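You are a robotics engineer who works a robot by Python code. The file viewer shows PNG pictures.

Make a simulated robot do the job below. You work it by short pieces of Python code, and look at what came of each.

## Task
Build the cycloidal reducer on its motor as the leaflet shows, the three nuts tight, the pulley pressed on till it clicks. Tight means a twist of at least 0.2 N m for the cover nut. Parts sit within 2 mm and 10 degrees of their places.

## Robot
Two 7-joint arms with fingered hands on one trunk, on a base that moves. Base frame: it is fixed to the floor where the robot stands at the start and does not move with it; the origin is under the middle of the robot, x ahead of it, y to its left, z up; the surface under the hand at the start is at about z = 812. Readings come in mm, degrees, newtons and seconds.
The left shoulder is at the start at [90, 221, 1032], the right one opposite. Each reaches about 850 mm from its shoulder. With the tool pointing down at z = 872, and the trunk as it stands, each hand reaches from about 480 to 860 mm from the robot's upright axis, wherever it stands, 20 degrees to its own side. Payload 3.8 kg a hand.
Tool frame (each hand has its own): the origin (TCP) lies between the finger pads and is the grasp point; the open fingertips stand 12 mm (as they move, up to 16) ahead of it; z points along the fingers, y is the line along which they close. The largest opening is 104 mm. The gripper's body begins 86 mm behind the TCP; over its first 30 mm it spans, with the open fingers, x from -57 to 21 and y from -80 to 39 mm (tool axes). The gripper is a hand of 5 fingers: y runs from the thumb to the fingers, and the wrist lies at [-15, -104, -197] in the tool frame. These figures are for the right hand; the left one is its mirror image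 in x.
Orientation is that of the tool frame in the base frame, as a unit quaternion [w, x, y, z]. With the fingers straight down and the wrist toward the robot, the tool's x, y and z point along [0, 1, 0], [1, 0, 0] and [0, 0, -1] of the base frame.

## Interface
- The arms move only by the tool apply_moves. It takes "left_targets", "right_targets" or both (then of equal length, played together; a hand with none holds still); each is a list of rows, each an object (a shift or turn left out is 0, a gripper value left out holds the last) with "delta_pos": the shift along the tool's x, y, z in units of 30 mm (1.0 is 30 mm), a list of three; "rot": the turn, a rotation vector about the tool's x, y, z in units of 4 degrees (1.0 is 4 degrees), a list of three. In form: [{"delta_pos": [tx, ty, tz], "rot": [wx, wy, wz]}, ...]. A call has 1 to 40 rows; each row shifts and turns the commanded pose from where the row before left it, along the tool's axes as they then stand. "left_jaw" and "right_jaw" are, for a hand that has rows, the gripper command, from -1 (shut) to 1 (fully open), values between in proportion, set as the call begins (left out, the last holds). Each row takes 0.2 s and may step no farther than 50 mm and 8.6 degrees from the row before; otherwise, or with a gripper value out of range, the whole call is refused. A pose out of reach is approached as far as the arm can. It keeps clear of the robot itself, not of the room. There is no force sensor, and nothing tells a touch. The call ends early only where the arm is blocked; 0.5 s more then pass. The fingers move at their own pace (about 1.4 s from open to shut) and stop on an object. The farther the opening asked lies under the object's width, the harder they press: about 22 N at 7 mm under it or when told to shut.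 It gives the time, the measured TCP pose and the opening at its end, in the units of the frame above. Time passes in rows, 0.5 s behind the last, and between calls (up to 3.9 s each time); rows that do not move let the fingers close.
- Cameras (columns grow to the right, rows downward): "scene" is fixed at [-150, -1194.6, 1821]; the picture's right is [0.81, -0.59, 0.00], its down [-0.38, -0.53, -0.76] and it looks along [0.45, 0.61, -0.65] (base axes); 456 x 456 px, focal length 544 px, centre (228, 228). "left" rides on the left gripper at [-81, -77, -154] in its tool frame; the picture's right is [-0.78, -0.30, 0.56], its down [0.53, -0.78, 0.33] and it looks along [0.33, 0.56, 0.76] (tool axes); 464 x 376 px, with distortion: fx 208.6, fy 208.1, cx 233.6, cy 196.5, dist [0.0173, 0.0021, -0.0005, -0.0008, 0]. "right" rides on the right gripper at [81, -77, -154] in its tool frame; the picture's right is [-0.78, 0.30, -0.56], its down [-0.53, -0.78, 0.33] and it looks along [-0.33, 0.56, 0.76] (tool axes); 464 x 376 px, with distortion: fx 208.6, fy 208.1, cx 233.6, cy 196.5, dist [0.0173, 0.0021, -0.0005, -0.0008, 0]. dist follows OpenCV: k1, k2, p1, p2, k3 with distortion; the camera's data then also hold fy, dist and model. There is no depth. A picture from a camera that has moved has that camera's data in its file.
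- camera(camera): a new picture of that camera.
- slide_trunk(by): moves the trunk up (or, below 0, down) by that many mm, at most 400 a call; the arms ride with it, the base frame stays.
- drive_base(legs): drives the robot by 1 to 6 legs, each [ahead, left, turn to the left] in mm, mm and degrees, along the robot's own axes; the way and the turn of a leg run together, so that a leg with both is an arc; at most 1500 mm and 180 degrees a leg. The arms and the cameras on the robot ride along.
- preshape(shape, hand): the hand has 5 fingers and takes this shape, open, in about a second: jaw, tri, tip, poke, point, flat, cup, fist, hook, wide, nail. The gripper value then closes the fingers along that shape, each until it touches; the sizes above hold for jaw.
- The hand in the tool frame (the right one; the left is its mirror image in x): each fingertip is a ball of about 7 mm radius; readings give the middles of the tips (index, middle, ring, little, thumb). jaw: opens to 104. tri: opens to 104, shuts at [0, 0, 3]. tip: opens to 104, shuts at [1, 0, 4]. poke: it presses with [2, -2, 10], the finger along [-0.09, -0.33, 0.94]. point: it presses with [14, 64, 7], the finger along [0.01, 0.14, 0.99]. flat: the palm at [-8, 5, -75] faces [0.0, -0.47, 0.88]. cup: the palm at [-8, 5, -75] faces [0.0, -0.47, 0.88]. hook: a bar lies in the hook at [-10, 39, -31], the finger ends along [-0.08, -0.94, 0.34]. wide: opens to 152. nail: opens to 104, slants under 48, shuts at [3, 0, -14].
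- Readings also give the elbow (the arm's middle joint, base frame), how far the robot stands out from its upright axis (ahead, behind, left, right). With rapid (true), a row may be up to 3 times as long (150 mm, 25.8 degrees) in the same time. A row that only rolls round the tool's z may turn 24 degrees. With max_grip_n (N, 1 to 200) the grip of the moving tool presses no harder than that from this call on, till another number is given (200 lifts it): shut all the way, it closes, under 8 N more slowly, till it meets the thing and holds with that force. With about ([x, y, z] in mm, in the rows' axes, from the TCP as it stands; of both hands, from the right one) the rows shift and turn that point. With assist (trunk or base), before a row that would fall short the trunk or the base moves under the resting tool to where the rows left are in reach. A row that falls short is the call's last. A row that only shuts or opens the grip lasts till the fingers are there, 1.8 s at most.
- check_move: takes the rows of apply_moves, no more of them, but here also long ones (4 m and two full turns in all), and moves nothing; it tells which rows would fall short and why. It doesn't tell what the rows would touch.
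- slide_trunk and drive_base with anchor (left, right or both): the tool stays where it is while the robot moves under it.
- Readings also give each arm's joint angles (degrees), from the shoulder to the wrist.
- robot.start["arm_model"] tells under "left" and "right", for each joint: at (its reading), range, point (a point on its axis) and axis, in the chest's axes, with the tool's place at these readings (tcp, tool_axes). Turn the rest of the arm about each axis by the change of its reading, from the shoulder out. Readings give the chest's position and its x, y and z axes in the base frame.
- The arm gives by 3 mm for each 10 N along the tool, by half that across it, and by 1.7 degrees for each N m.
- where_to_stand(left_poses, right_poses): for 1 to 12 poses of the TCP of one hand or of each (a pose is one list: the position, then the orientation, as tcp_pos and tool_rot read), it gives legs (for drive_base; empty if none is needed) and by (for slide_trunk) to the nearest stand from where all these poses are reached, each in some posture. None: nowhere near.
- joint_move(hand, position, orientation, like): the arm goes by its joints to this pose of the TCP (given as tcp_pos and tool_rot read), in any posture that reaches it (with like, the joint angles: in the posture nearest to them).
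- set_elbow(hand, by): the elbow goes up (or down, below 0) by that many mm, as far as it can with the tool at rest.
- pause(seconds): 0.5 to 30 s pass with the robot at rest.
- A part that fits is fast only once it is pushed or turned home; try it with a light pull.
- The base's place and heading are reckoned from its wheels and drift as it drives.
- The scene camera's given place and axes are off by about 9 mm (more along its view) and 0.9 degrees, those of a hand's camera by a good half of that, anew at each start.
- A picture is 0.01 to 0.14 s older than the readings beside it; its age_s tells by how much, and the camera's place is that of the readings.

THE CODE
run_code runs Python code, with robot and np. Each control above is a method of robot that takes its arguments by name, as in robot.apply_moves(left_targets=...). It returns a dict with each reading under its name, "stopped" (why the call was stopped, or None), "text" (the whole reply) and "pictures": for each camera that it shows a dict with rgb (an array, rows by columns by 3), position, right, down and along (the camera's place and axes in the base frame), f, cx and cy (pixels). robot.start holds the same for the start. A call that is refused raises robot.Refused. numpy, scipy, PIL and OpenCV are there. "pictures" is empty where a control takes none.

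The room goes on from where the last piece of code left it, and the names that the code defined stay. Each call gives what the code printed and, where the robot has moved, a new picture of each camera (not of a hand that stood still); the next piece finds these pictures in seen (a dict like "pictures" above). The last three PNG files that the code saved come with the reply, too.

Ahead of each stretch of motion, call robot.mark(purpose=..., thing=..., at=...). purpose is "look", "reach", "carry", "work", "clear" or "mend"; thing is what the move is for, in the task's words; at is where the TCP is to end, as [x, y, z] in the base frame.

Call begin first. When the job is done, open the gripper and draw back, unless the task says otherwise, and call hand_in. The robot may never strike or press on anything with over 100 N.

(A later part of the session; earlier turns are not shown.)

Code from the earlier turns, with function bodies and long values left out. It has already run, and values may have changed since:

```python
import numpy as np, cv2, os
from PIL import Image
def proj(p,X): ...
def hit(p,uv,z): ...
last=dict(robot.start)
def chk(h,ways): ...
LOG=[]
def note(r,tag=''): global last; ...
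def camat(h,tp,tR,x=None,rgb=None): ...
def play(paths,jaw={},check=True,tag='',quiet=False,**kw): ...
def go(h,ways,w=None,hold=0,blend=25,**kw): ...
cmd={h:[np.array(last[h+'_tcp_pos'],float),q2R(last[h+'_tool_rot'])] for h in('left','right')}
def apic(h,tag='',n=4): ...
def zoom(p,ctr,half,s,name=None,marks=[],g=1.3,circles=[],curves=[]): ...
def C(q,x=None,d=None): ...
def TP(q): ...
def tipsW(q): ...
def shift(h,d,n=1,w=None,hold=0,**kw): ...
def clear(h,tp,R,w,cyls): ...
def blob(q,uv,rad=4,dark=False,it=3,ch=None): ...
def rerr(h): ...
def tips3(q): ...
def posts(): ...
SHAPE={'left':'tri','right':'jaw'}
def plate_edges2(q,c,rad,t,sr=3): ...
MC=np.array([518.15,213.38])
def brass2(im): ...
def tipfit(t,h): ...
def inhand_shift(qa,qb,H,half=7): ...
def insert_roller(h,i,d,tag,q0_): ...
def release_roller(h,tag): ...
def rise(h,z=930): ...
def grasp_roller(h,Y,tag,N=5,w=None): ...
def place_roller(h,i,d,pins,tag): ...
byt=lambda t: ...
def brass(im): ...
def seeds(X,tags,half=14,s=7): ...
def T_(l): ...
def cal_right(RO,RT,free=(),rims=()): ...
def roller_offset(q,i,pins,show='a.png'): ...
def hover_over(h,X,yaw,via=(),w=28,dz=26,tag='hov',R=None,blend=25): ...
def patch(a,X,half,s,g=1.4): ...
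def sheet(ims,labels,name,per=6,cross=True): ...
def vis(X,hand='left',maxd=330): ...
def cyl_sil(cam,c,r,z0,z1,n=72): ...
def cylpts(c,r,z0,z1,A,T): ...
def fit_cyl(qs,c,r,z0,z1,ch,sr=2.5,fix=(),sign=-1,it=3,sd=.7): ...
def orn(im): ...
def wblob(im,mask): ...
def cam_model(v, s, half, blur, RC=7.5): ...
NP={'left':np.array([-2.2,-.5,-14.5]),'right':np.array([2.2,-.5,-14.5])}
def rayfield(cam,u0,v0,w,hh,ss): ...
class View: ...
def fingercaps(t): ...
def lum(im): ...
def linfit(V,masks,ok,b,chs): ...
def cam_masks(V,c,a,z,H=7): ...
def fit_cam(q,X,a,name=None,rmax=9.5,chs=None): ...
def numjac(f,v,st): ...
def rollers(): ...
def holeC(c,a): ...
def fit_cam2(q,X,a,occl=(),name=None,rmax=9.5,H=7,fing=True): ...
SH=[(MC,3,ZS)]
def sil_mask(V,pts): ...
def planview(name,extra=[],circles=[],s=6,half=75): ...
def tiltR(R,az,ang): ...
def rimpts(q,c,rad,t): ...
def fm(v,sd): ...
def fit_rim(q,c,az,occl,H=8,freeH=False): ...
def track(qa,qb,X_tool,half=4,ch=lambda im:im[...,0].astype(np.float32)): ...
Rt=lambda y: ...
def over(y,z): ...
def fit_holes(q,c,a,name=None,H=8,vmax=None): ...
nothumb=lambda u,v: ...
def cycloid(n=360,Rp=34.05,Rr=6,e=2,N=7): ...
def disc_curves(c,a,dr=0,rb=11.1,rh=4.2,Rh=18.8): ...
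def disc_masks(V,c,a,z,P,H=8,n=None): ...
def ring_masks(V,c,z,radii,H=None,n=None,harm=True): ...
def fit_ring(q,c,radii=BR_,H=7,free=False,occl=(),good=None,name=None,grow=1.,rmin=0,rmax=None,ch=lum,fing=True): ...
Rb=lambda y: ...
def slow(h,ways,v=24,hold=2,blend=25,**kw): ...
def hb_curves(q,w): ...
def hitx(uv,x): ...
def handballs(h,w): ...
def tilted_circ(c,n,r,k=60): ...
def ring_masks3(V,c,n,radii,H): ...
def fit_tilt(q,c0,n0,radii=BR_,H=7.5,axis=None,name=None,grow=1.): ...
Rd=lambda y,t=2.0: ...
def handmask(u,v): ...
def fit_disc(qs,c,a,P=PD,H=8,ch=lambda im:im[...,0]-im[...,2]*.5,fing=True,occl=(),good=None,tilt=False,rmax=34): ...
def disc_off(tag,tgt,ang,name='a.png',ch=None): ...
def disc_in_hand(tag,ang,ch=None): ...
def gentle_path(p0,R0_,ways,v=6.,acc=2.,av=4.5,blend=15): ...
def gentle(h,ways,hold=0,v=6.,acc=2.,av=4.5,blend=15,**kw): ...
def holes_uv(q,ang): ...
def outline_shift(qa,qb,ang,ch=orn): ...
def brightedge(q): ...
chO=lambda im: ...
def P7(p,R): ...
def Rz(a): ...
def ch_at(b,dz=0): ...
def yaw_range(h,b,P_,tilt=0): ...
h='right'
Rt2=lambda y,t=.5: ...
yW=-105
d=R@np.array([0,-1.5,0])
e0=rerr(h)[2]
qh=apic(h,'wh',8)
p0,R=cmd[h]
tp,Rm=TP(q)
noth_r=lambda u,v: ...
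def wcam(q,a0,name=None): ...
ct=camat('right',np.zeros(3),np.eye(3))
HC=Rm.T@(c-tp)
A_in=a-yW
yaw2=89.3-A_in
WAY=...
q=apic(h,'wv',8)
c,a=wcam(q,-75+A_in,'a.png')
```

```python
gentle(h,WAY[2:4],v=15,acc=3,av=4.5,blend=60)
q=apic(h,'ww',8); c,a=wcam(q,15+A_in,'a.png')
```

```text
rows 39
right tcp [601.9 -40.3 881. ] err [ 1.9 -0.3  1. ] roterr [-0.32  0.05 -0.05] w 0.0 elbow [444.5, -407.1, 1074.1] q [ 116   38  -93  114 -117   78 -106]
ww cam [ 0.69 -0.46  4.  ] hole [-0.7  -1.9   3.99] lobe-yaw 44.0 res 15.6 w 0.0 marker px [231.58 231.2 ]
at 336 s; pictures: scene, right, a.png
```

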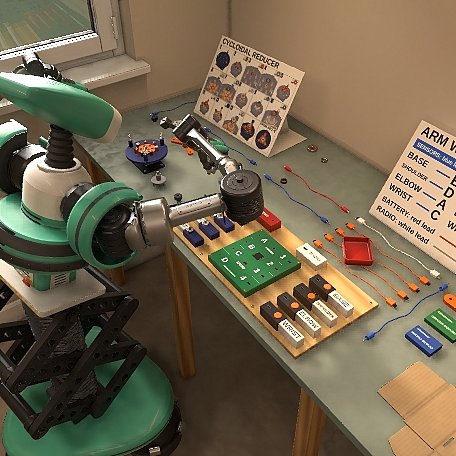

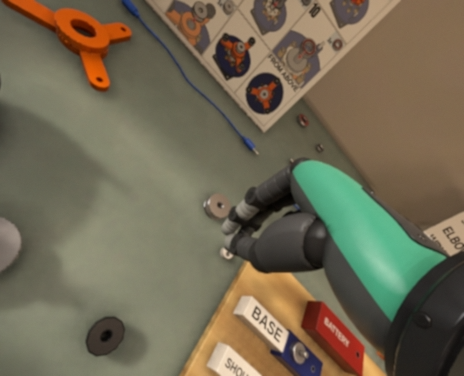

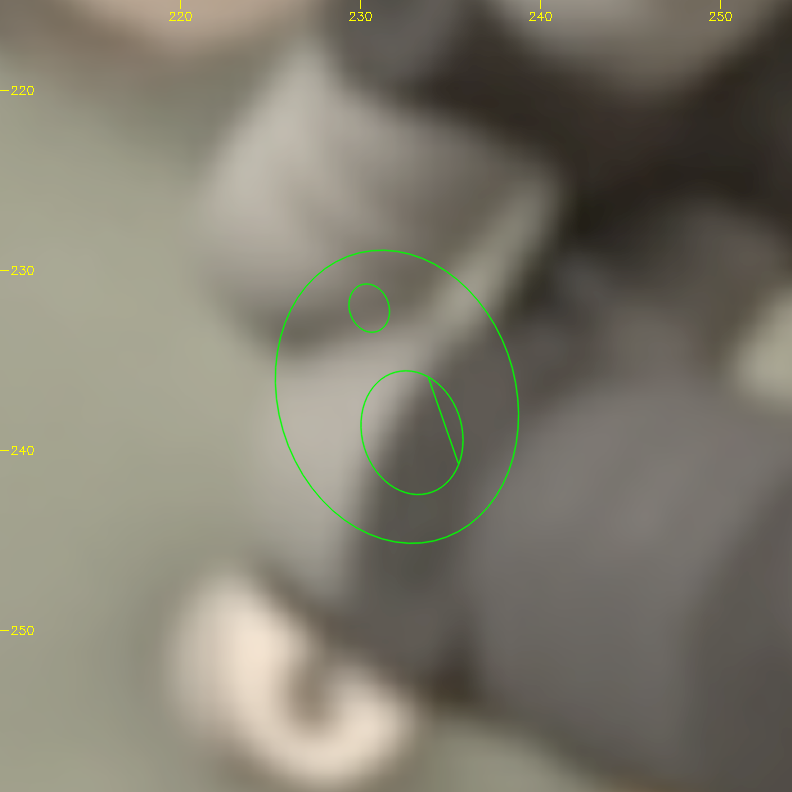

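```python
X=hit(C(q),(226.3,252.3),808.5); print(X)
robot.mark(purpose='mend',thing='white cam',at=[float(X[0]),float(X[1]),813.])
t_=np.r_[X[:2],838]-np.array([2,.5,1])
go(h,[(np.r_[t_[:2],862],Rt2(15),20),(t_,Rt2(15),15)],w=30,hold=1,blend=10,max_grip_n=10)
q=apic(h,'w2hov',12); zoom(q,X,20,20,'a.png',g=1.0,circles=[(X,7.5)]); Image.fromarray(patch(q,X,16,20,1.0)).save('b.png')
```

```text
[621.05274878 -70.67561864 808.5       ]
right tcp [623.1 -69.8 837.4] err [4.  1.4 0.4] roterr [-0.32  0.05 -0.05] w 29.1 elbow [436.2, -429.5, 1053.8] q [ 112   44  -96  113 -122   72 -109]
at 337 s; pictures: scene, right, a.png, b.png
```

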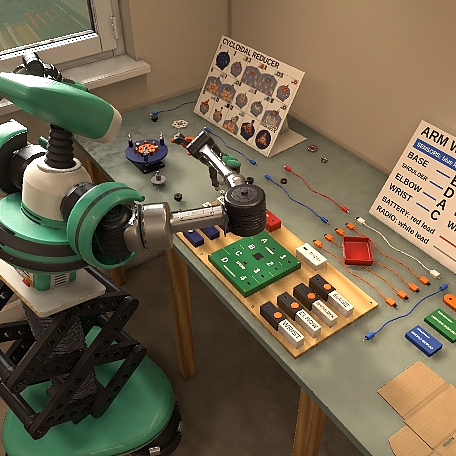

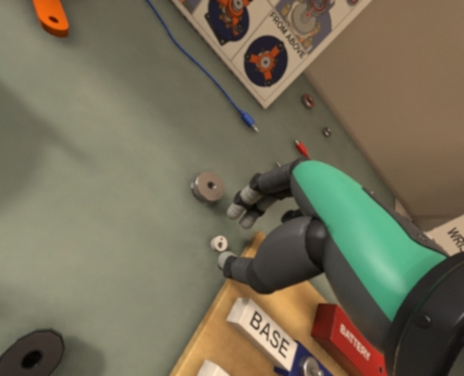

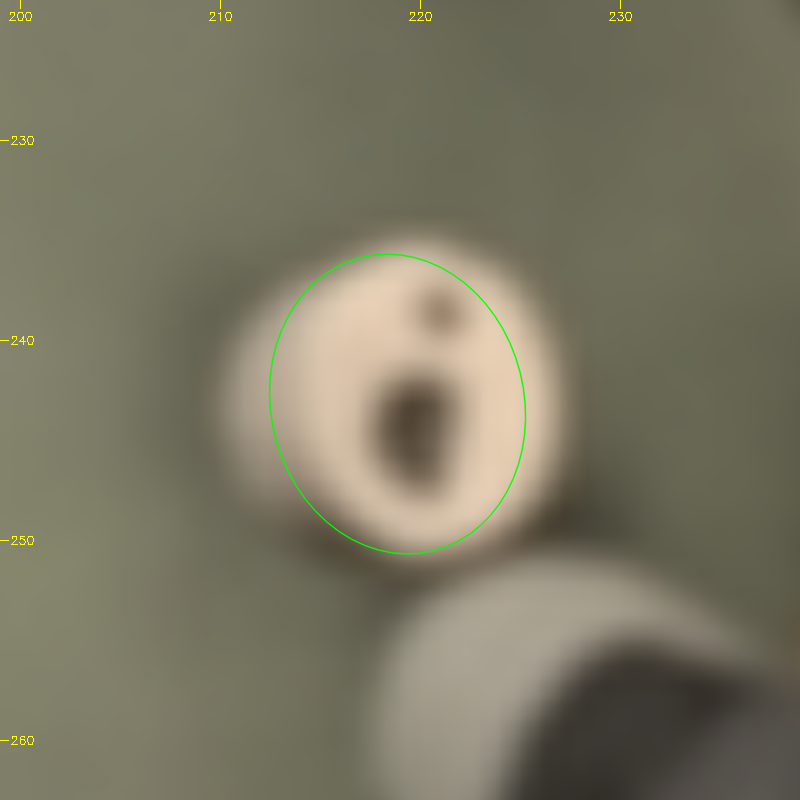

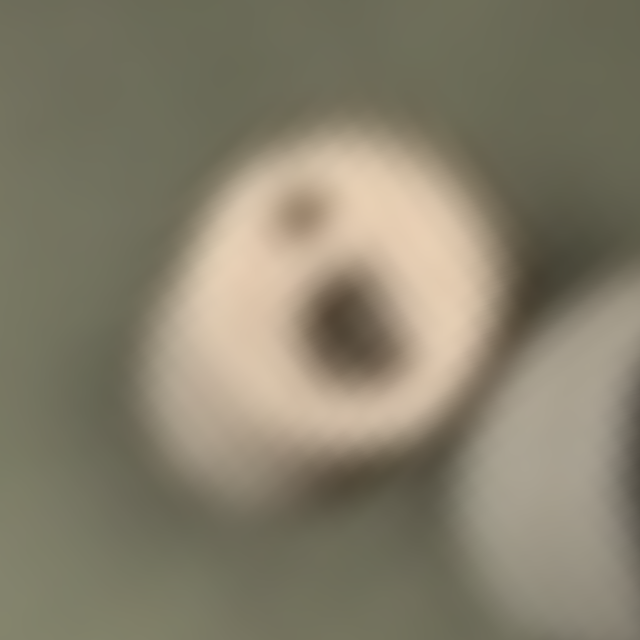

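```python
X=hit(C(q),(220.3,242.8),808.5); c,a,b,res=fit_cam2(q,X,27,[],None,rmax=8.5,H=8); print(c,a,res,fit_holes(q,c,a))
XW=c; yW=0; R=Rt2(yW,.8); e=np.array([3,1.2,.8])
tgt=np.r_[(XW-R@np.array([0,.3,0]))[:2],817.5]-e
go(h,[(np.r_[tgt[:2],827],Rt2(2,.8),12),(tgt,R,8)],w=21,hold=1,blend=4)
q=apic(h,'w2g',10); c,a,b,res=fit_cam2(q,XW,a,[],'a.png',rmax=8.5,H=8); tp,Rm=TP(q)
print(c,a,res,'tool',(Rm.T@(c-tp)).round(2),tp,q['tips'][[0,1,4]].tolist(),[x[2].round(1) for x in tips3(q)],fit_holes(q,c,a))
```

```text
[622.6  -71.62 808.5 ] 24.6 12.83 (array([622.36419433, -71.64481882, 808.5       ]), np.float64(24.7093399916618), np.float64(5.281056135044645))
right tcp [622.1 -72.4 818.1] err [2.8 0.4 1.4] roterr [ 0.08 -0.09  0.  ] w 20.5 elbow [447.4, -408.9, 1043.8] q [ 110   39  -97  113 -127   81  -92]
[621.75 -71.89 808.5 ] 23.8 13.25 tool [ 0.89  0.63 10.02] [620.96689022 -72.78791195 818.50719338] [[8.9, 15.9, 4.0], [-9.7, 17.3, 3.9], [-0.6, -18.9, 3.1]] [np.float64(814.8), np.float64(814.9), np.float64(815.1)] (array([621.50491983, -71.83113964, 808.5       ]), np.float64(22.853155680126253), np.float64(6.537940160507244))
at 339 s; pictures: scene, right, a.png
```

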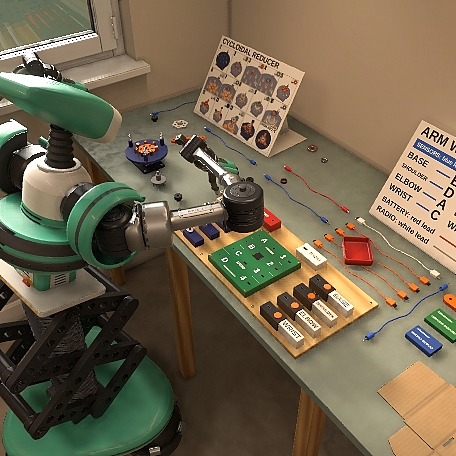

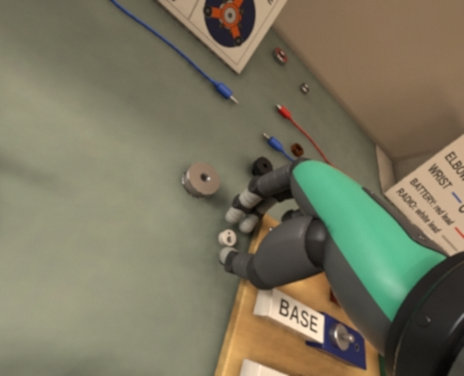

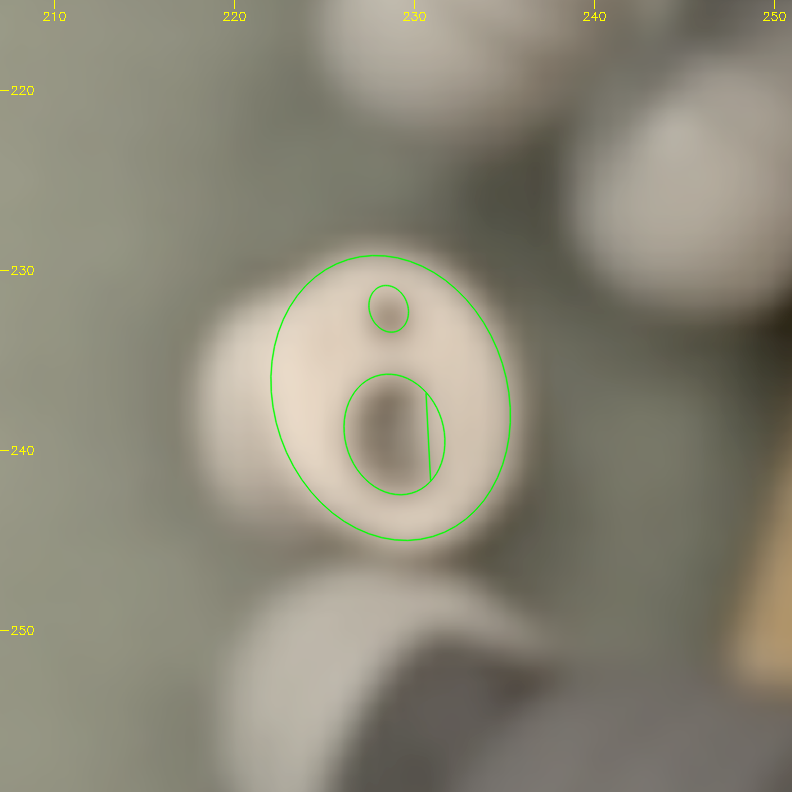

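```python
p0,_=cmd[h]; yW=-5; R=Rt2(yW,.8); d=np.array([.3,.4,0]); e0=rerr(h)[2]
play({h:[(p0+d+[0,0,-2.5],Rt2(-3,.8)),(p0+d+[0,0,-5.5],R),(p0+d+[0,0,-8],R)]},check=False)
print('lag',rerr(h)[2]-e0)
shift(h,(0,0,0),w=0,hold=4,max_grip_n=3)
qh=apic(h,'w2h',8); tp,Rm=TP(qh); print(tp,qh['tips'][[0,1,4]].tolist(),tipfit(qh['tips'],h),[x[2].round(1) for x in tips3(qh)])
robot.mark(purpose='carry',thing='white cam',at=[float(MC[0]),float(MC[1]+2),878.])
p0,R=cmd[h]; play({h:[(p0+[0,0,z],R) for z in(2,5,9,13)]},check=False)
q=apic(h,'w2u',8); print(q['tips'][[0,1,4]].tolist(),q['w'])
sheet([zoom(a_,(232,236),18,14,g=1.2) for a_ in(qh,q)],['     grip','     lifted'],'a.png',per=2,cross=False)
```

```text
right tcp [620.8 -72.5 811.5] err [ 1.2 -0.1  2.8] roterr [ 0.19 -0.18 -0.1 ] w 20.9 elbow [447.0, -402.2, 1042.7] q [ 109   37  -97  112 -128   85  -87]
lag 1.3999999999999773
right tcp [620.9 -71.  813.4] err [1.3 1.4 4.7] roterr [ 0.11 -0.1   0.06] w 6.6 elbow [447.0, -402.2, 1042.7] q [ 109   37  -97  112 -128   85  -87]
[619.75225771 -71.39402986 813.36305163] [[8.6, 9.4, 3.8], [-7.7, 8.0, 4.0], [0.5, -14.1, 3.6]] [ 1.30295257 -1.23080493 12.8942202 ] [np.float64(809.7), np.float64(809.5), np.float64(809.6)]
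right tcp [621.3 -72.2 823.7] err [1.7 0.2 2. ] roterr [ 0.11 -0.1  -0.1 ] w 5.3 elbow [451.5, -399.9, 1048.5] q [ 110   38  -96  112 -127   86  -88]
[[9.3, 7.3, 3.9], [-9.5, 6.2, 2.8], [0.2, -7.7, 1.8]] 5.3
at 343 s; pictures: scene, right, a.png
```

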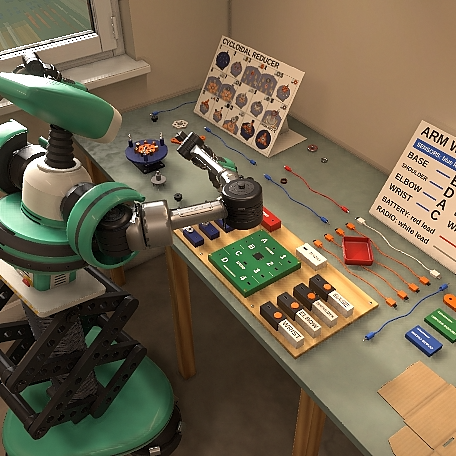

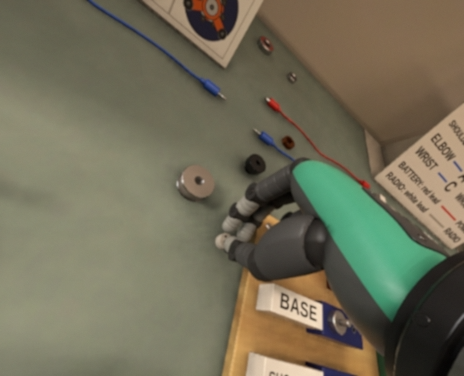

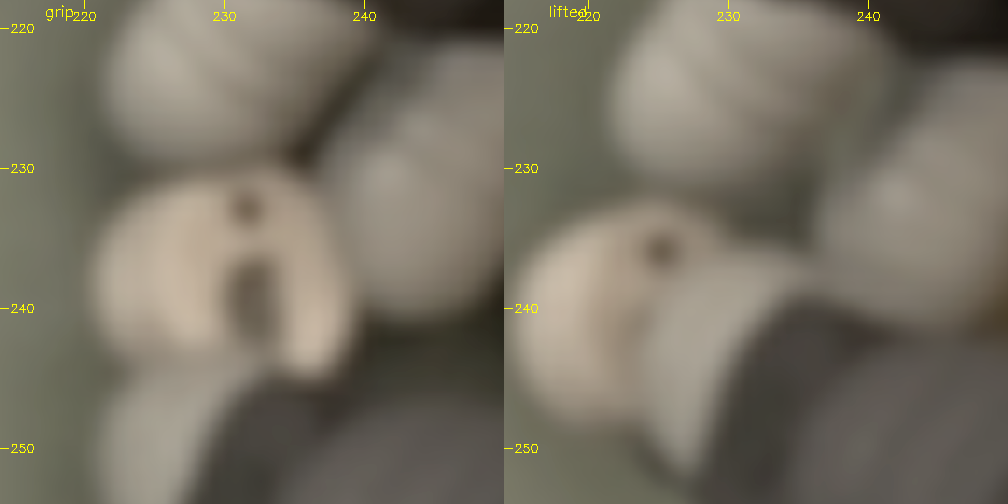

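```python
import inspect
import dis, types
for k in ['right_tcp_pos','right_tool_rot','right_gripper_width','right_shape','right_fingertips','left_tcp_pos','left_gripper_width','robot x, y, heading']:
    print(k,last[k])
q=apic('right','w0')
from PIL import Image
print(q.keys())
Image.fromarray(np.clip(q['rgb'],0,255).astype(np.uint8)).resize((928,752),Image.LANCZOS).save('a.png')
s=robot.camera(camera='scene')['pictures']['scene']
Image.fromarray(s['rgb']).resize((912,912),Image.LANCZOS).save('b.png')
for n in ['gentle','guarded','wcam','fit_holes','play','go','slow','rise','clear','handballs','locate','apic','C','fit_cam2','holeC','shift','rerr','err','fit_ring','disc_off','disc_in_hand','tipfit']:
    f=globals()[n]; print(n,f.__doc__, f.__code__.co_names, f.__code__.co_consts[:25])
```

```text
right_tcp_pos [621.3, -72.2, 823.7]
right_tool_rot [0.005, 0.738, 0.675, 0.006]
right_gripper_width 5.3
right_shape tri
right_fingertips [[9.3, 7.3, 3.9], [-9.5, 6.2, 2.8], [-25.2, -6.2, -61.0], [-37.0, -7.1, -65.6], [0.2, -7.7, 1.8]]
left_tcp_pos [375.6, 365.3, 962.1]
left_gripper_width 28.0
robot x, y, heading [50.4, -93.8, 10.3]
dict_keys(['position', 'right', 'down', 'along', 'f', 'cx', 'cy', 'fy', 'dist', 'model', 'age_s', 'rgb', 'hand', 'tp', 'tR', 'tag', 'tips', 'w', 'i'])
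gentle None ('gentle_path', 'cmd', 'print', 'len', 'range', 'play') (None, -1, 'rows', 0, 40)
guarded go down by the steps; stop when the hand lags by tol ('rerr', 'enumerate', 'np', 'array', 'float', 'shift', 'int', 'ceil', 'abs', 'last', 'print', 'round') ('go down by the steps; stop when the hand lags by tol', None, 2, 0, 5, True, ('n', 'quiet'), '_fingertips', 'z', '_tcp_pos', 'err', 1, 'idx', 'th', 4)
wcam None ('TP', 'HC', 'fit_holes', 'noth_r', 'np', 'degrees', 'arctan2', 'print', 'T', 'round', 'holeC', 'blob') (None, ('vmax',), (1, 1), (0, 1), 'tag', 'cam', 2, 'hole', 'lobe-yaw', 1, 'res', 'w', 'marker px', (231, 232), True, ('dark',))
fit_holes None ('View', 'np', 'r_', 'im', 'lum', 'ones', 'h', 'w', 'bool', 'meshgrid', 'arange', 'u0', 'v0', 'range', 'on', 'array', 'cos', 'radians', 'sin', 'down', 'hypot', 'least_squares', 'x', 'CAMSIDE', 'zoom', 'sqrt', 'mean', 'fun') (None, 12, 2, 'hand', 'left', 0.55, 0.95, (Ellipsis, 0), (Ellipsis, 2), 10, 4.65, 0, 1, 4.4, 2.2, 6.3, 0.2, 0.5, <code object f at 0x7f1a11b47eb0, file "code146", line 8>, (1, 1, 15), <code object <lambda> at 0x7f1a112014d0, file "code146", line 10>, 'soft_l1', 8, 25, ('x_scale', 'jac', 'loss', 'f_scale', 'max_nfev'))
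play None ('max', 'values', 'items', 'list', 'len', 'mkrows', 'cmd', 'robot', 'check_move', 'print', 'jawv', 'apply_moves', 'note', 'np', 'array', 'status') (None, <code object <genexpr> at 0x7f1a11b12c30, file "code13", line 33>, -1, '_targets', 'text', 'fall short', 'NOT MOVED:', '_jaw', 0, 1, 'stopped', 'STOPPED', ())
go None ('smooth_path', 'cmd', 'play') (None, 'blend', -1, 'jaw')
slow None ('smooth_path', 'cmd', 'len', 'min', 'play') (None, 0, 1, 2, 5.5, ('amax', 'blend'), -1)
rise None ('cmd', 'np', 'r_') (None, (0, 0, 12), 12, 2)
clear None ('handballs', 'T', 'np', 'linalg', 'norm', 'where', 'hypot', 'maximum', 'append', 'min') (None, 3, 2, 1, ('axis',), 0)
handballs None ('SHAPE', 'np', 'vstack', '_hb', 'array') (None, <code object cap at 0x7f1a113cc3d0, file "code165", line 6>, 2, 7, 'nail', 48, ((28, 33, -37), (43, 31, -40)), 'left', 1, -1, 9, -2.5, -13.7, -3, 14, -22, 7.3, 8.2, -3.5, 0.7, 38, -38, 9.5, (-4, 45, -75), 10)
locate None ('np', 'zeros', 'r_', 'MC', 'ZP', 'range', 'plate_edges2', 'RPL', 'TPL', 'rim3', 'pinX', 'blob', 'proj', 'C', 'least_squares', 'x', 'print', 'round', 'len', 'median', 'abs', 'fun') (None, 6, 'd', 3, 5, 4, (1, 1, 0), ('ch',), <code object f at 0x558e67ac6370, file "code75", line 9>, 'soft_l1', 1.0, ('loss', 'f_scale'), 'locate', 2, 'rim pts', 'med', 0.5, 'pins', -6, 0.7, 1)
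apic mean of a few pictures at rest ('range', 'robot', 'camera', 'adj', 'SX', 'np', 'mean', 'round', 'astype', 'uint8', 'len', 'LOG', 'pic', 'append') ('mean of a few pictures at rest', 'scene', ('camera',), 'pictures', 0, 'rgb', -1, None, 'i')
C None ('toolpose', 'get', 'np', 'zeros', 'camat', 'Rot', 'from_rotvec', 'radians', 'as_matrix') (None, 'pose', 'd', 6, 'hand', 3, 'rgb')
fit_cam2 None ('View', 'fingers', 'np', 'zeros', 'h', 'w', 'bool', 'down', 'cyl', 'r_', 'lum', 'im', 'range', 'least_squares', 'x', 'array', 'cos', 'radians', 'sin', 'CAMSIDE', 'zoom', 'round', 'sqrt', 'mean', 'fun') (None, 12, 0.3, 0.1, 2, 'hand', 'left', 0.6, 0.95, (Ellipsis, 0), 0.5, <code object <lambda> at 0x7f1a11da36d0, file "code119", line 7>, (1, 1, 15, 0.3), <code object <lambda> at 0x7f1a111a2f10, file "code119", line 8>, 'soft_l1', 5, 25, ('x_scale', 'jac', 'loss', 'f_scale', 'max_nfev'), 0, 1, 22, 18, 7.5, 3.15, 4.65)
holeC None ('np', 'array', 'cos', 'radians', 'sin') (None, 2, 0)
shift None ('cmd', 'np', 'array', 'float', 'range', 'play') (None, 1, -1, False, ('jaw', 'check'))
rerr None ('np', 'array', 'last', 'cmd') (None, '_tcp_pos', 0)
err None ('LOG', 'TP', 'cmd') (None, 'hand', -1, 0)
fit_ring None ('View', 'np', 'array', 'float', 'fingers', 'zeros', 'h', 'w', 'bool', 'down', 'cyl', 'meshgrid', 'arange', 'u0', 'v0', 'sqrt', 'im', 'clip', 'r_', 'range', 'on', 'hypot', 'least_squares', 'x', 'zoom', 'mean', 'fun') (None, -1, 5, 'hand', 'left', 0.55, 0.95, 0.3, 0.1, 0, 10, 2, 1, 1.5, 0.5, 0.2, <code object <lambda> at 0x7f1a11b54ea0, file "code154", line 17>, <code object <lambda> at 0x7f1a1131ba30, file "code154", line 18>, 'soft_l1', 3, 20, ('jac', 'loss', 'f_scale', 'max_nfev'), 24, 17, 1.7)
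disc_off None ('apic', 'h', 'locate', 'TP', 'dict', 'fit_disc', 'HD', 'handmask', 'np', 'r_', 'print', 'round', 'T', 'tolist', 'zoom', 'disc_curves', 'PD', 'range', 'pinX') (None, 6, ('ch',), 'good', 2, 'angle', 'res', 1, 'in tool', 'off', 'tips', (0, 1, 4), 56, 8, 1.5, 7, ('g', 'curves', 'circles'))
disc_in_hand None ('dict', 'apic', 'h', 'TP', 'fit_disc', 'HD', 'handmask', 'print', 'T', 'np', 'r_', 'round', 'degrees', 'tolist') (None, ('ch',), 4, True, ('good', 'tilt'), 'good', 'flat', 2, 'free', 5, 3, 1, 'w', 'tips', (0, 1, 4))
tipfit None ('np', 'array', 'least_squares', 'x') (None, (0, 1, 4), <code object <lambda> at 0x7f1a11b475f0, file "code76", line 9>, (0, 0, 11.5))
at 343 s; pictures: a.png, b.png
```

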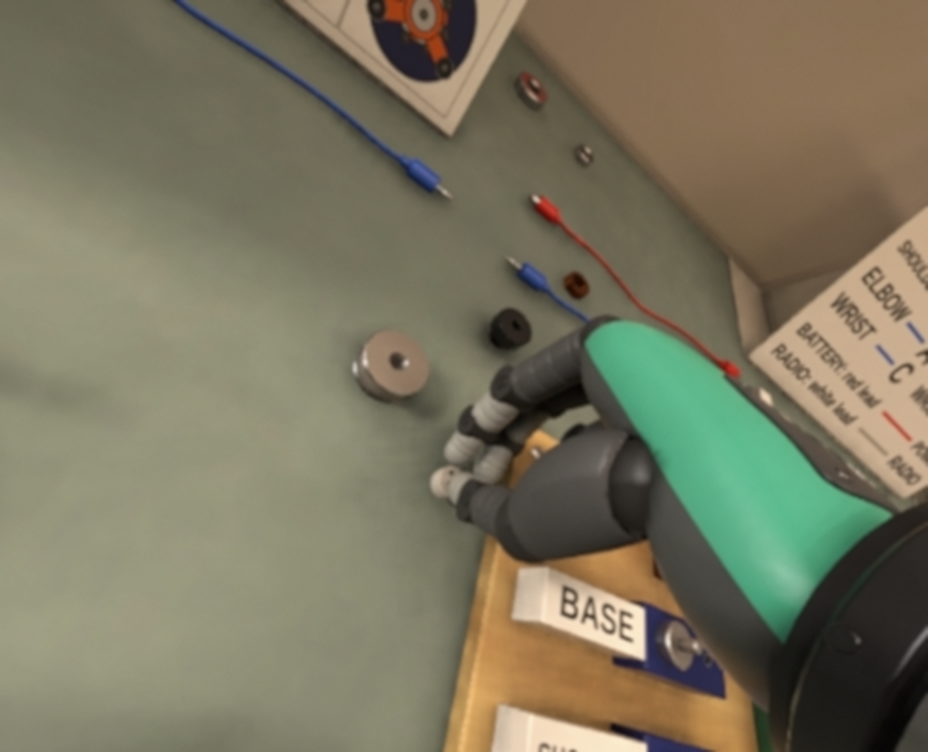

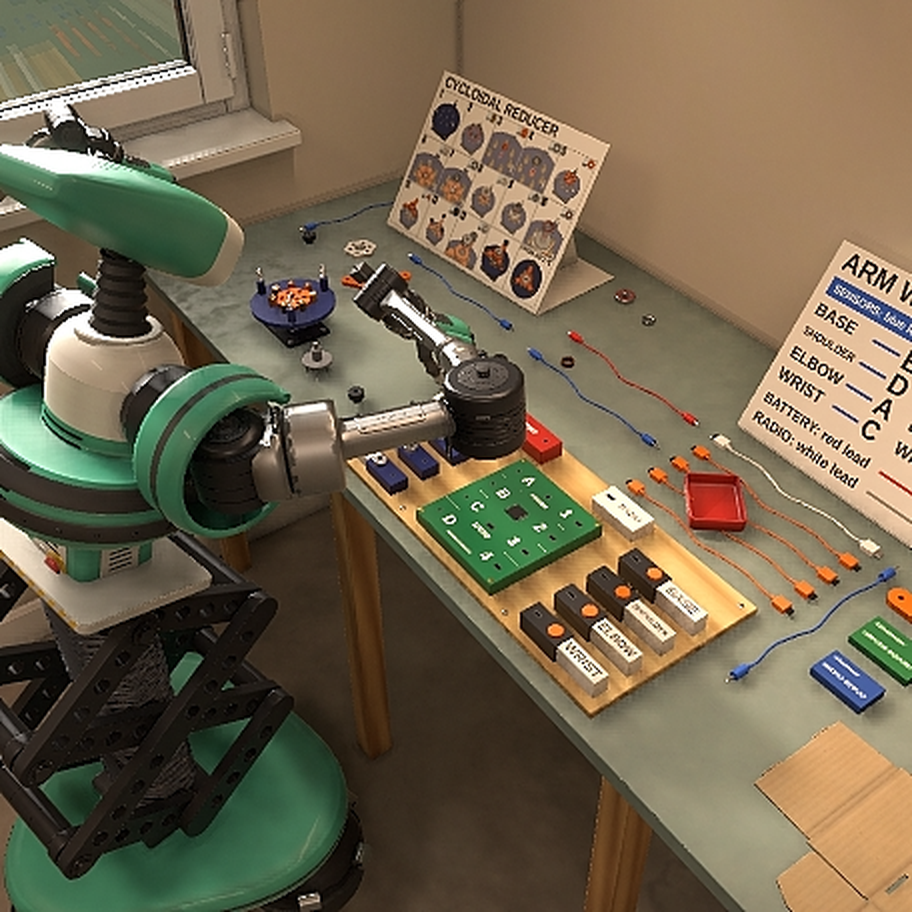

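```python
print(posts()); print(rollers()); print(SH)
for hh in ('left','right'):
    SHAPE[hh]='nail'
    print(hh); print(handballs(hh,15).round(1)[::3])
for hh,ys in (('left',range(-80,61,6)),('right',range(-10,90,6))):
    for y in ys:
        R=Rt2(y,1.0); out=[]
        for zt in (861,858,855):
            p=np.r_[MC[0],MC[1]+2,0]-R@NP[hh]; p[2]=zt
            out.append((round(float(np.min(clear(hh,p,R,15,posts()))),1),round(float(np.min(clear(hh,p,R,15,rollers()))),1)))
        print(hh,y,out)
SHAPE['left']='tri';SHAPE['right']='tri'
```

```text
[(array([578.85, 213.38]), 7, 879.3), (array([487.8       , 265.94774201]), 7, 879.3), (array([487.8       , 160.81225799]), 7, 879.3), (array([578.85, 213.38]), 3, 900.8), (array([487.8       , 265.94774201]), 3, 900.8), (array([487.8       , 160.81225799]), 3, 900.8)]
[(array([551.43773502, 220.54443979]), 6, 869.8), (array([544.50594789, 191.82155593]), 6, 869.8), (array([517.72759444, 179.33262017]), 6, 869.8), (array([491.26732099, 192.48205586]), 6, 869.8), (array([485.05025314, 221.36806973]), 6, 869.8), (array([503.75796979, 244.23890417]), 6, 869.8), (array([533.30317873, 243.87235436]), 6, 869.8)]
[(array([518.15, 213.38]), 3, 869.0)]
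left
[[ -2.5  14.5 -13.7   7.3]
 [ -2.8  21.5 -17.8   7.8]
 [ -3.   28.5 -22.    8.2]
 [ -3.2  35.  -27.3   8.6]
 [ -3.4  44.9 -35.3   9.3]
 [ -3.6  47.6 -44.2   9.6]
 [ -3.8  46.  -62.7   9.8]
 [ -2.5 -14.5 -15.    8. ]
 [ -2.2 -26.  -19.5   8.8]
 [ -2.  -37.5 -24.    9.5]
 [ -2.3 -35.8 -36.   11.3]
 [ -2.8 -33.3 -54.   13.3]
 [ 10.    7.  -29.    8.6]
 [ 10.   22.  -29.    8.8]
 [ 27.    2.  -36.    8.5]
 [ 27.   17.  -36.    8.8]
 [ 27.   32.  -36.    9. ]
 [ 42.   12.  -41.    8.7]
 [ 42.   27.  -41.    8.9]]
right
[[  2.5  14.5 -13.7   7.3]
 [  2.8  21.5 -17.8   7.8]
 [  3.   28.5 -22.    8.2]
 [  3.2  35.  -27.3   8.6]
 [  3.4  44.9 -35.3   9.3]
 [  3.6  47.6 -44.2   9.6]
 [  3.8  46.  -62.7   9.8]
 [  2.5 -14.5 -15.    8. ]
 [  2.2 -26.  -19.5   8.8]
 [  2.  -37.5 -24.    9.5]
 [  2.3 -35.8 -36.   11.3]
 [  2.8 -33.3 -54.   13.3]
 [-10.    7.  -29.    8.6]
 [-10.   22.  -29.    8.8]
 [-27.    2.  -36.    8.5]
 [-27.   17.  -36.    8.8]
 [-27.   32.  -36.    9. ]
 [-42.   12.  -41.    8.7]
 [-42.   27.  -41.    8.9]]
left -80 [(3.4, 2.6), (3.4, -0.0), (3.4, -2.3)]
left -74 [(1.8, 1.9), (1.7, -1.0), (1.7, -3.7)]
left -68 [(-0.3, 1.6), (-0.5, -1.4), (-0.5, -4.3)]
left -62 [(-3.2, 1.5), (-3.5, -1.5), (-3.5, -4.4)]
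left -56 [(-5.6, 1.6), (-6.1, -1.3), (-6.1, -4.2)]
left -50 [(-3.4, 2.1), (-3.6, -0.7), (-3.6, -3.3)]
left -44 [(1.5, 3.0), (1.3, 0.5), (1.3, -1.7)]
left -38 [(5.9, 4.0), (5.9, 1.4), (5.9, -1.2)]
left -32 [(8.2, 4.2), (8.2, 1.9), (8.2, -0.7)]
left -26 [(11.6, 2.9), (11.6, 0.4), (10.8, -2.1)]
left -20 [(9.5, 2.1), (9.5, -0.6), (9.5, -3.2)]
left -14 [(5.2, 1.8), (5.2, -1.1), (5.2, -3.8)]
left -8 [(1.6, 1.8), (1.6, -1.1), (1.6, -3.9)]
left -2 [(-0.1, 2.0), (-0.1, -0.8), (-0.1, -3.4)]
left 4 [(0.5, 2.6), (0.5, -0.0), (0.5, -2.7)]
left 10 [(3.3, 3.2), (3.3, 0.6), (3.3, -2.1)]
left 16 [(7.4, 3.4), (7.4, 0.8), (7.4, -1.8)]
left 22 [(6.5, 4.0), (6.5, 1.4), (6.5, -0.9)]
left 28 [(4.0, 3.1), (3.9, 0.3), (3.9, -2.4)]
left 34 [(3.1, 2.5), (3.0, -0.2), (3.0, -3.2)]
left 40 [(2.5, 2.2), (2.4, -0.5), (2.4, -3.3)]
left 46 [(1.1, 2.4), (1.0, -0.3), (1.0, -3.3)]
left 52 [(-1.0, 2.9), (-1.1, 0.1), (-1.1, -2.7)]
left 58 [(-3.5, 2.6), (-3.8, 0.0), (-3.8, -2.6)]
right -10 [(1.4, 1.7), (1.4, -1.2), (1.4, -4.0)]
right -4 [(-0.0, 1.8), (-0.0, -1.0), (-0.0, -3.7)]
right 2 [(1.0, 2.3), (1.0, -0.4), (1.0, -3.0)]
right 8 [(4.0, 3.3), (4.0, 0.7), (4.0, -2.0)]
right 14 [(8.1, 3.5), (8.1, 0.9), (8.1, -1.6)]
right 20 [(12.8, 4.1), (12.0, 1.6), (11.0, -0.8)]
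right 26 [(9.6, 3.3), (9.6, 0.5), (9.6, -2.1)]
right 32 [(6.9, 2.5), (6.9, -0.2), (6.9, -3.1)]
right 38 [(3.6, 2.2), (3.5, -0.6), (3.5, -3.3)]
right 44 [(-1.5, 2.2), (-1.7, -0.5), (-1.7, -3.3)]
right 50 [(-5.1, 2.6), (-5.5, -0.1), (-5.5, -3.0)]
right 56 [(-4.4, 2.7), (-4.8, 0.1), (-4.8, -2.5)]
right 62 [(-1.4, 2.6), (-1.6, 0.0), (-1.6, -2.6)]
right 68 [(1.2, 2.9), (1.0, 0.3), (1.0, -2.3)]
right 74 [(3.2, 3.5), (3.1, 1.0), (3.1, -1.5)]
right 80 [(4.5, 2.9), (4.4, 0.0), (4.4, -2.8)]
right 86 [(5.0, 2.5), (5.0, -0.3), (5.0, -3.3)]
at 343 s; pictures: none, as the robot has not moved
```

```python
b=np.array(last['robot x, y, heading'])
for z in (858,875,930):
    print(z,yaw_range('right',b,np.array([MC[0],MC[1]+2,z])))
robot.mark(purpose='mend',thing='white cam',at=[620,-72,793])
r=robot.preshape(shape='nail',hand='right'); note(r); SHAPE['right']='nail'
print(r['right_fingertips'],r['right_tcp_pos'],r['right_gripper_width'])
q=apic('right','w1')
CAMSIDE=-1
c,a,*rest=fit_holes(q,np.array([620,-72.,808.8]),23,name='a.png')
print(c,a,rest)
```

```text
858 (-9, 66, 62, 82)
875 (-9, 66, 62, 82)
930 (-9, 66, 59, 80)
[[2.5, 57.9, 2.6], [-9.1, -5.7, -44.4], [-24.9, -7.0, -55.8], [-37.2, -8.2, -61.9], [0.0, -55.2, 3.2]] [621.3, -72.1, 823.7] 94.0
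[619.10910794 -71.84519891 808.8       ] 23.32716578374862 [np.float64(8.837569163642865)]
at 344 s; pictures: scene, right, a.png
```

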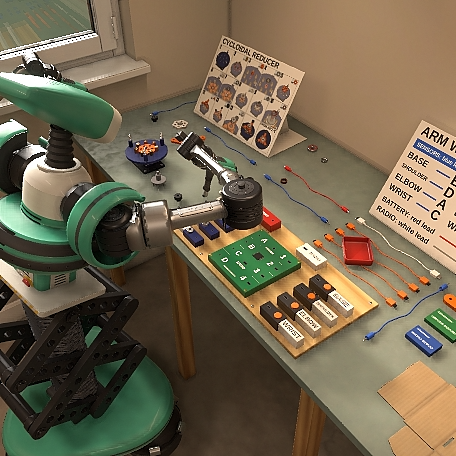

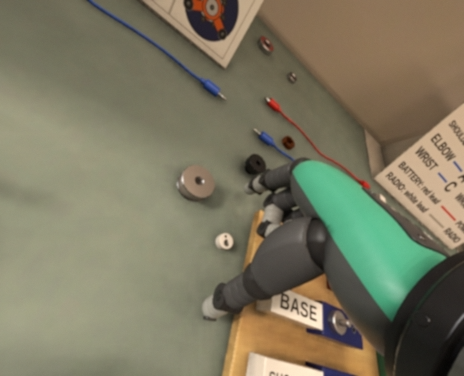

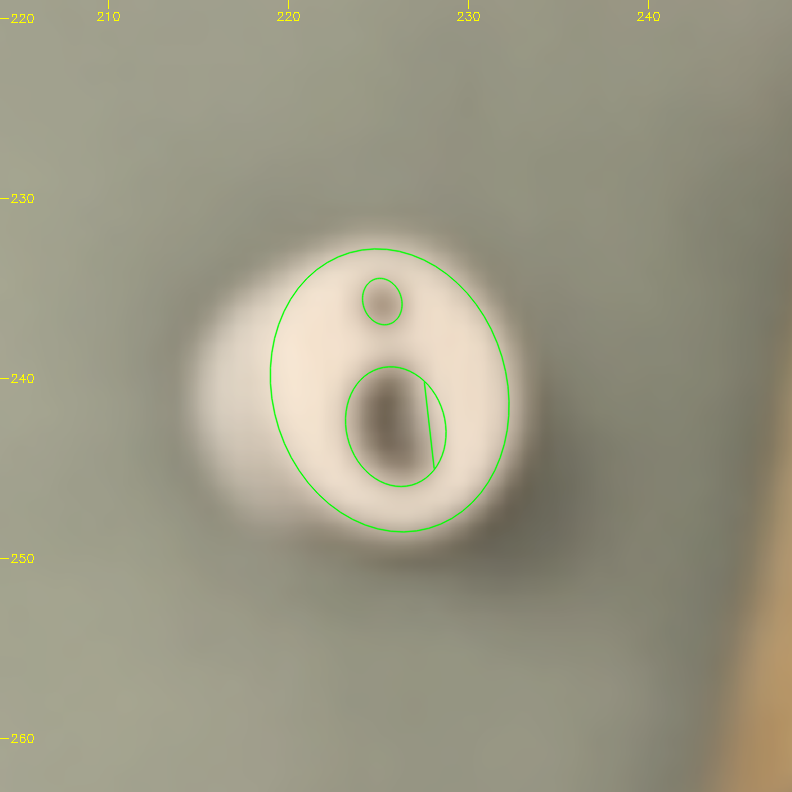

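```python
WC=c.copy(); WA=a
for y in (70,74,78,82,86):
    R=Rt2(y,1.0); p=np.r_[MC[0],MC[1]+2,0]-R@NP['right']
    ways=[(np.array([620,-72,900.]),Rt2(10,1)),(np.r_[p[:2],925],R),(np.r_[p[:2],857],R)]
    print(y,chk('right',ways))
```

```text
70 every row is in reach
right fingertips at the last pose, as now bent (base frame): [[542.0, 271.0, 857.0], [530.0, 208.0, 905.0], [544.0, 200.0, 914.0], [554.0, 195.0, 920.0], [502.0, 159.0, 855.0]]
74 every row is in reach
right fingertips at the last pose, as now bent (base frame): [[538.0, 272.0, 857.0], [530.0, 209.0, 905.0], [545.0, 201.0, 914.0], [556.0, 197.0, 920.0], [506.0, 158.0, 855.0]]
78 every row is in reach
right fingertips at the last pose, as now bent (base frame): [[534.0, 273.0, 857.0], [531.0, 209.0, 905.0], [546.0, 203.0, 914.0], [557.0, 199.0, 920.0], [510.0, 157.0, 855.0]]
82 right hand would fall short: row 2, 3 (row 2: joint 7 at its end (1 is at the shoulder); short by 16.0 mm and 4.0 degrees; another posture of the arm reaches the last pose; with assist the robot looks for a place from which the rows are in reach)
right fingertips at the last pose, as now bent (base frame): [[530.0, 274.0, 857.0], [531.0, 210.0, 905.0], [546.0, 205.0, 914.0], [558.0, 202.0, 920.0], [514.0, 157.0, 855.0]]
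86 right hand would fall short: row 2, 3 (row 2: joint 7 at its end (1 is at the shoulder); short by 32.0 mm and 8.0 degrees; another posture of the arm reaches the last pose; with assist the robot looks for a place from which the rows are in reach)
right fingertips at the last pose, as now bent (base frame): [[526.0, 274.0, 857.0], [531.0, 211.0, 905.0], [547.0, 207.0, 914.0], [559.0, 205.0, 920.0], [519.0, 157.0, 855.0]]
at 344 s; pictures: scene
```

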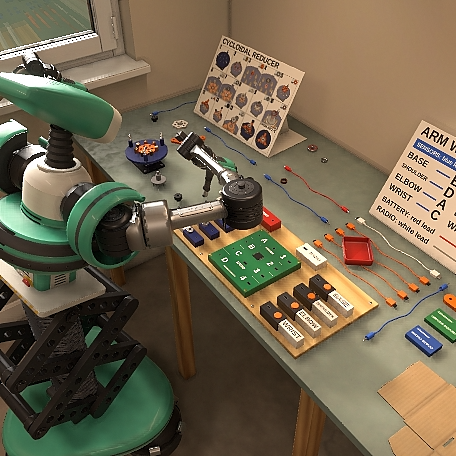

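```python
h='right'
R=Rt2(8,1.0); e=np.array([1.8,0.4,0])
p=np.r_[WC[:2],0]-R@NP[h]-e; 
path=[]
p0,R0=cmd[h]
from scipy.spatial.transform import Rotation as Rot, Slerp
sl=Slerp([0,1],Rot.from_matrix([R0,R]))
zs=[821.7,821.7,821,819.5,815,809,804,802]
for i,z in enumerate(zs):
    t=min(1,(i+1)/5); t=t*t*(3-2*t)
    path.append((np.r_[p0[:2]+(p[:2]-p0[:2])*t,z],sl(t).as_matrix()))
play({h:path},jaw={h:25},max_grip_n=2.5)
q=apic(h,'w2')
c,a,*rest=fit_holes(q,WC,WA,name='a.png'); print(c,a,rest)
tp,tR=q['tp'],q['tR']
print(TP(q))
tp,tR=TP(q)
print('cam in tool',tR.T@(c-tp), q['tips'], q['w'])
zoom(q,proj(C(q),c),45,8,'b.png')
```

```text
right tcp [618.7 -73.8 803.5] err [0.3 0.5 1.5] roterr [-0.16  0.1  -0.14] w 26.7 elbow [444.9, -419.2, 1038.2] q [ 110   42  -99  114 -128   75  -98]
[618.2397758  -71.23661209 808.8       ] 18.529873268682078 [np.float64(6.5023096925518695)]
(array([618.12966369, -74.23156305, 803.40437499]), array([[-1.37801778e-01,  9.90350624e-01,  1.47075446e-02],
       [ 9.90457523e-01,  1.37818295e-01, -1.10604602e-04],
       [-2.13650605e-03,  1.45519567e-02, -9.99891832e-01]]))
cam in tool [ 2.93967028  0.60032553 -5.39375316] [[  2.2  19.4 -14.2]
 [ -9.   -3.2 -47. ]
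 [-24.9  -7.  -55.8]
 [-35.8  -7.6 -62.1]
 [  1.6 -21.7 -15.2]] 26.7
at 347 s; pictures: scene, right, a.png, b.png
```

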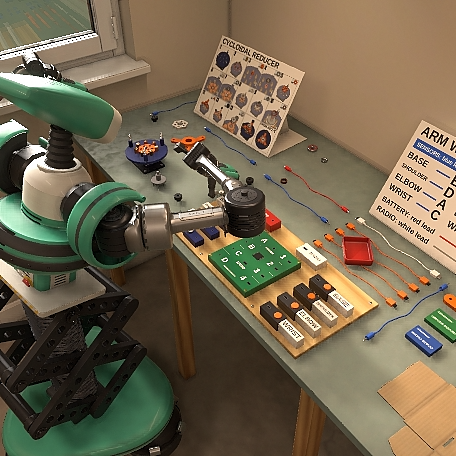

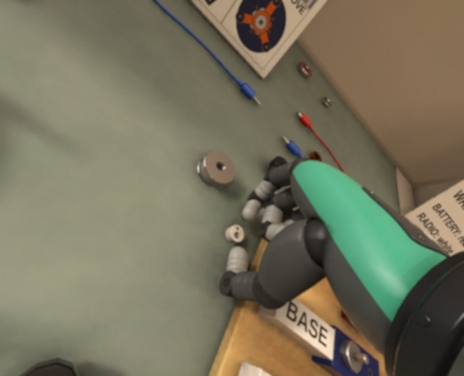

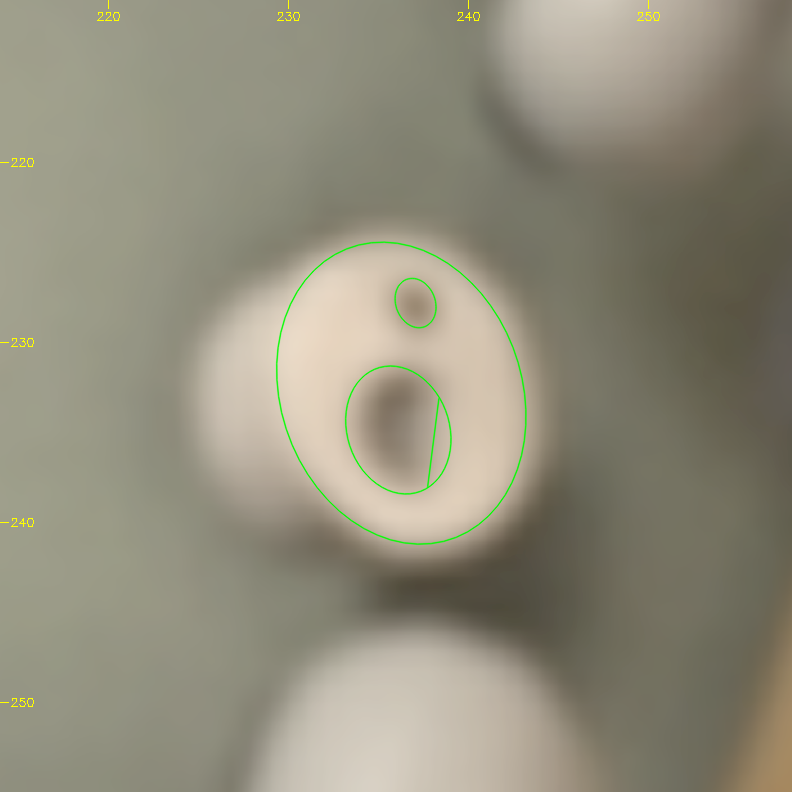

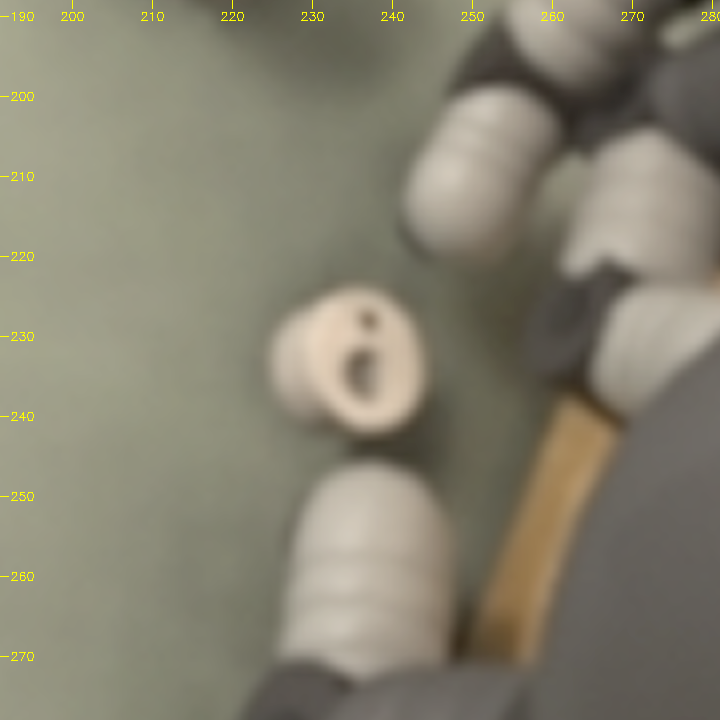

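```python
qs=[x for x in LOG if isinstance(x,dict) and x.get('tag') in('w1','w2')]
print(len(qs))
for k,x in enumerate(qs[-2:]):
    for fing in (True,False):
        try:
            o=fit_cam2(x,np.array([618.7,-71.5,808.8]),21,name='ab'[k]+'.png',H=8,fing=fing)
            tp,tR=TP(x); print(o, tR.T@(o[0]-tp))
        except Exception as ex: print('ex',ex)
```

```text
2
(array([619.49, -71.67, 808.8 ]), np.float64(23.5), np.float64(0.93), np.float64(12.26)) [ 0.45498201 -1.49953527 14.96581076]
(array([619.49, -71.67, 808.8 ]), np.float64(23.5), np.float64(0.93), np.float64(12.26)) [ 0.45498201 -1.49953527 14.96581076]
(array([618.62, -71.22, 808.8 ]), np.float64(20.2), np.float64(0.8), np.float64(16.54)) [ 2.90372828  0.97917025 -5.38816283]
(array([618.62, -71.22, 808.8 ]), np.float64(20.2), np.float64(0.81), np.float64(16.51)) [ 2.90372828  0.97917025 -5.38816283]
at 347 s; pictures: a.png, b.png
```

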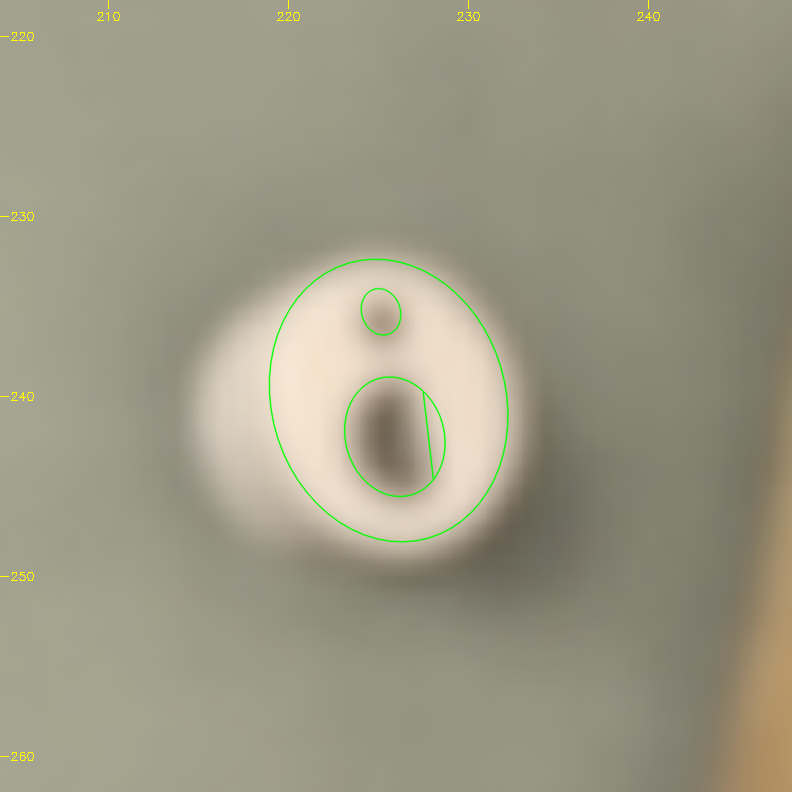

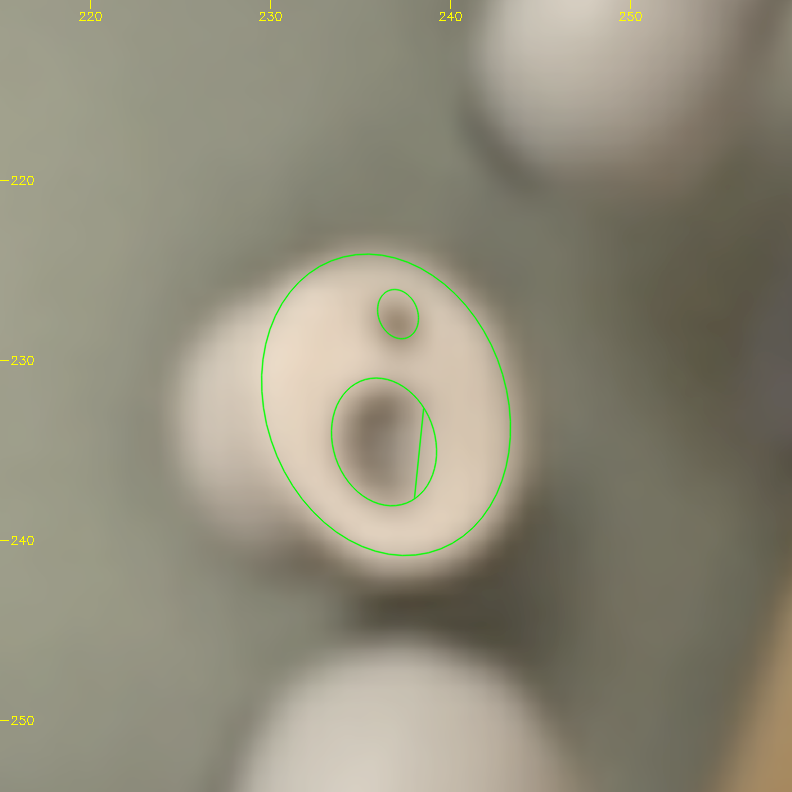

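```python
robot.mark(purpose='reach',thing='white cam',at=[618.5,-74,793])
WC=np.array([618.45,-71.25,808.8]); WA=21.3
tp,tR=TP(q)
e=tp-cmd[h][0]; print('e',e)
R=Rt2(6,1.0)
p=WC-R@np.array([2.5,-0.5,0])-e; p[2]=0
path=[(np.r_[p[:2],z],R) for z in (799,795.5,793,792)]
play({h:path})
print(last['right_fingertips'])
q=apic(h,'w3'); tp,tR=TP(q)
c,a,*rest=fit_holes(q,WC,WA,name='a.png'); print(c,a,rest,'tool',tR.T@(c-tp), tp-cmd[h][0])
print(tipsW(q))
```

```text
e [-0.23128082  0.08743052  1.40437499]
right tcp [620.3 -73.8 793.5] err [1.1 0.  1.5] roterr [-0.02 -0.23 -0.03] w 24.9 elbow [443.6, -414.2, 1033.0] q [ 108   40 -100  114 -132   79  -90]
[[2.2, 20.8, -13.8], [-9.2, -4.0, -47.2], [-25.4, -6.8, -54.7], [-35.8, -7.6, -62.1], [2.8, -20.0, -14.7]]
[618.80793773 -70.91518097 808.8       ] 18.543357673959132 [np.float64(7.626406316885037)] tool [  2.79044732  -0.96844492 -14.9149188 ] [1.11812188 0.18184352 1.92170852]
[array([640.60899966, -71.1195768 , 808.44113001]), array([599.79812081, -71.23973962, 807.92370555])]
at 348 s; pictures: scene, right, a.png
```

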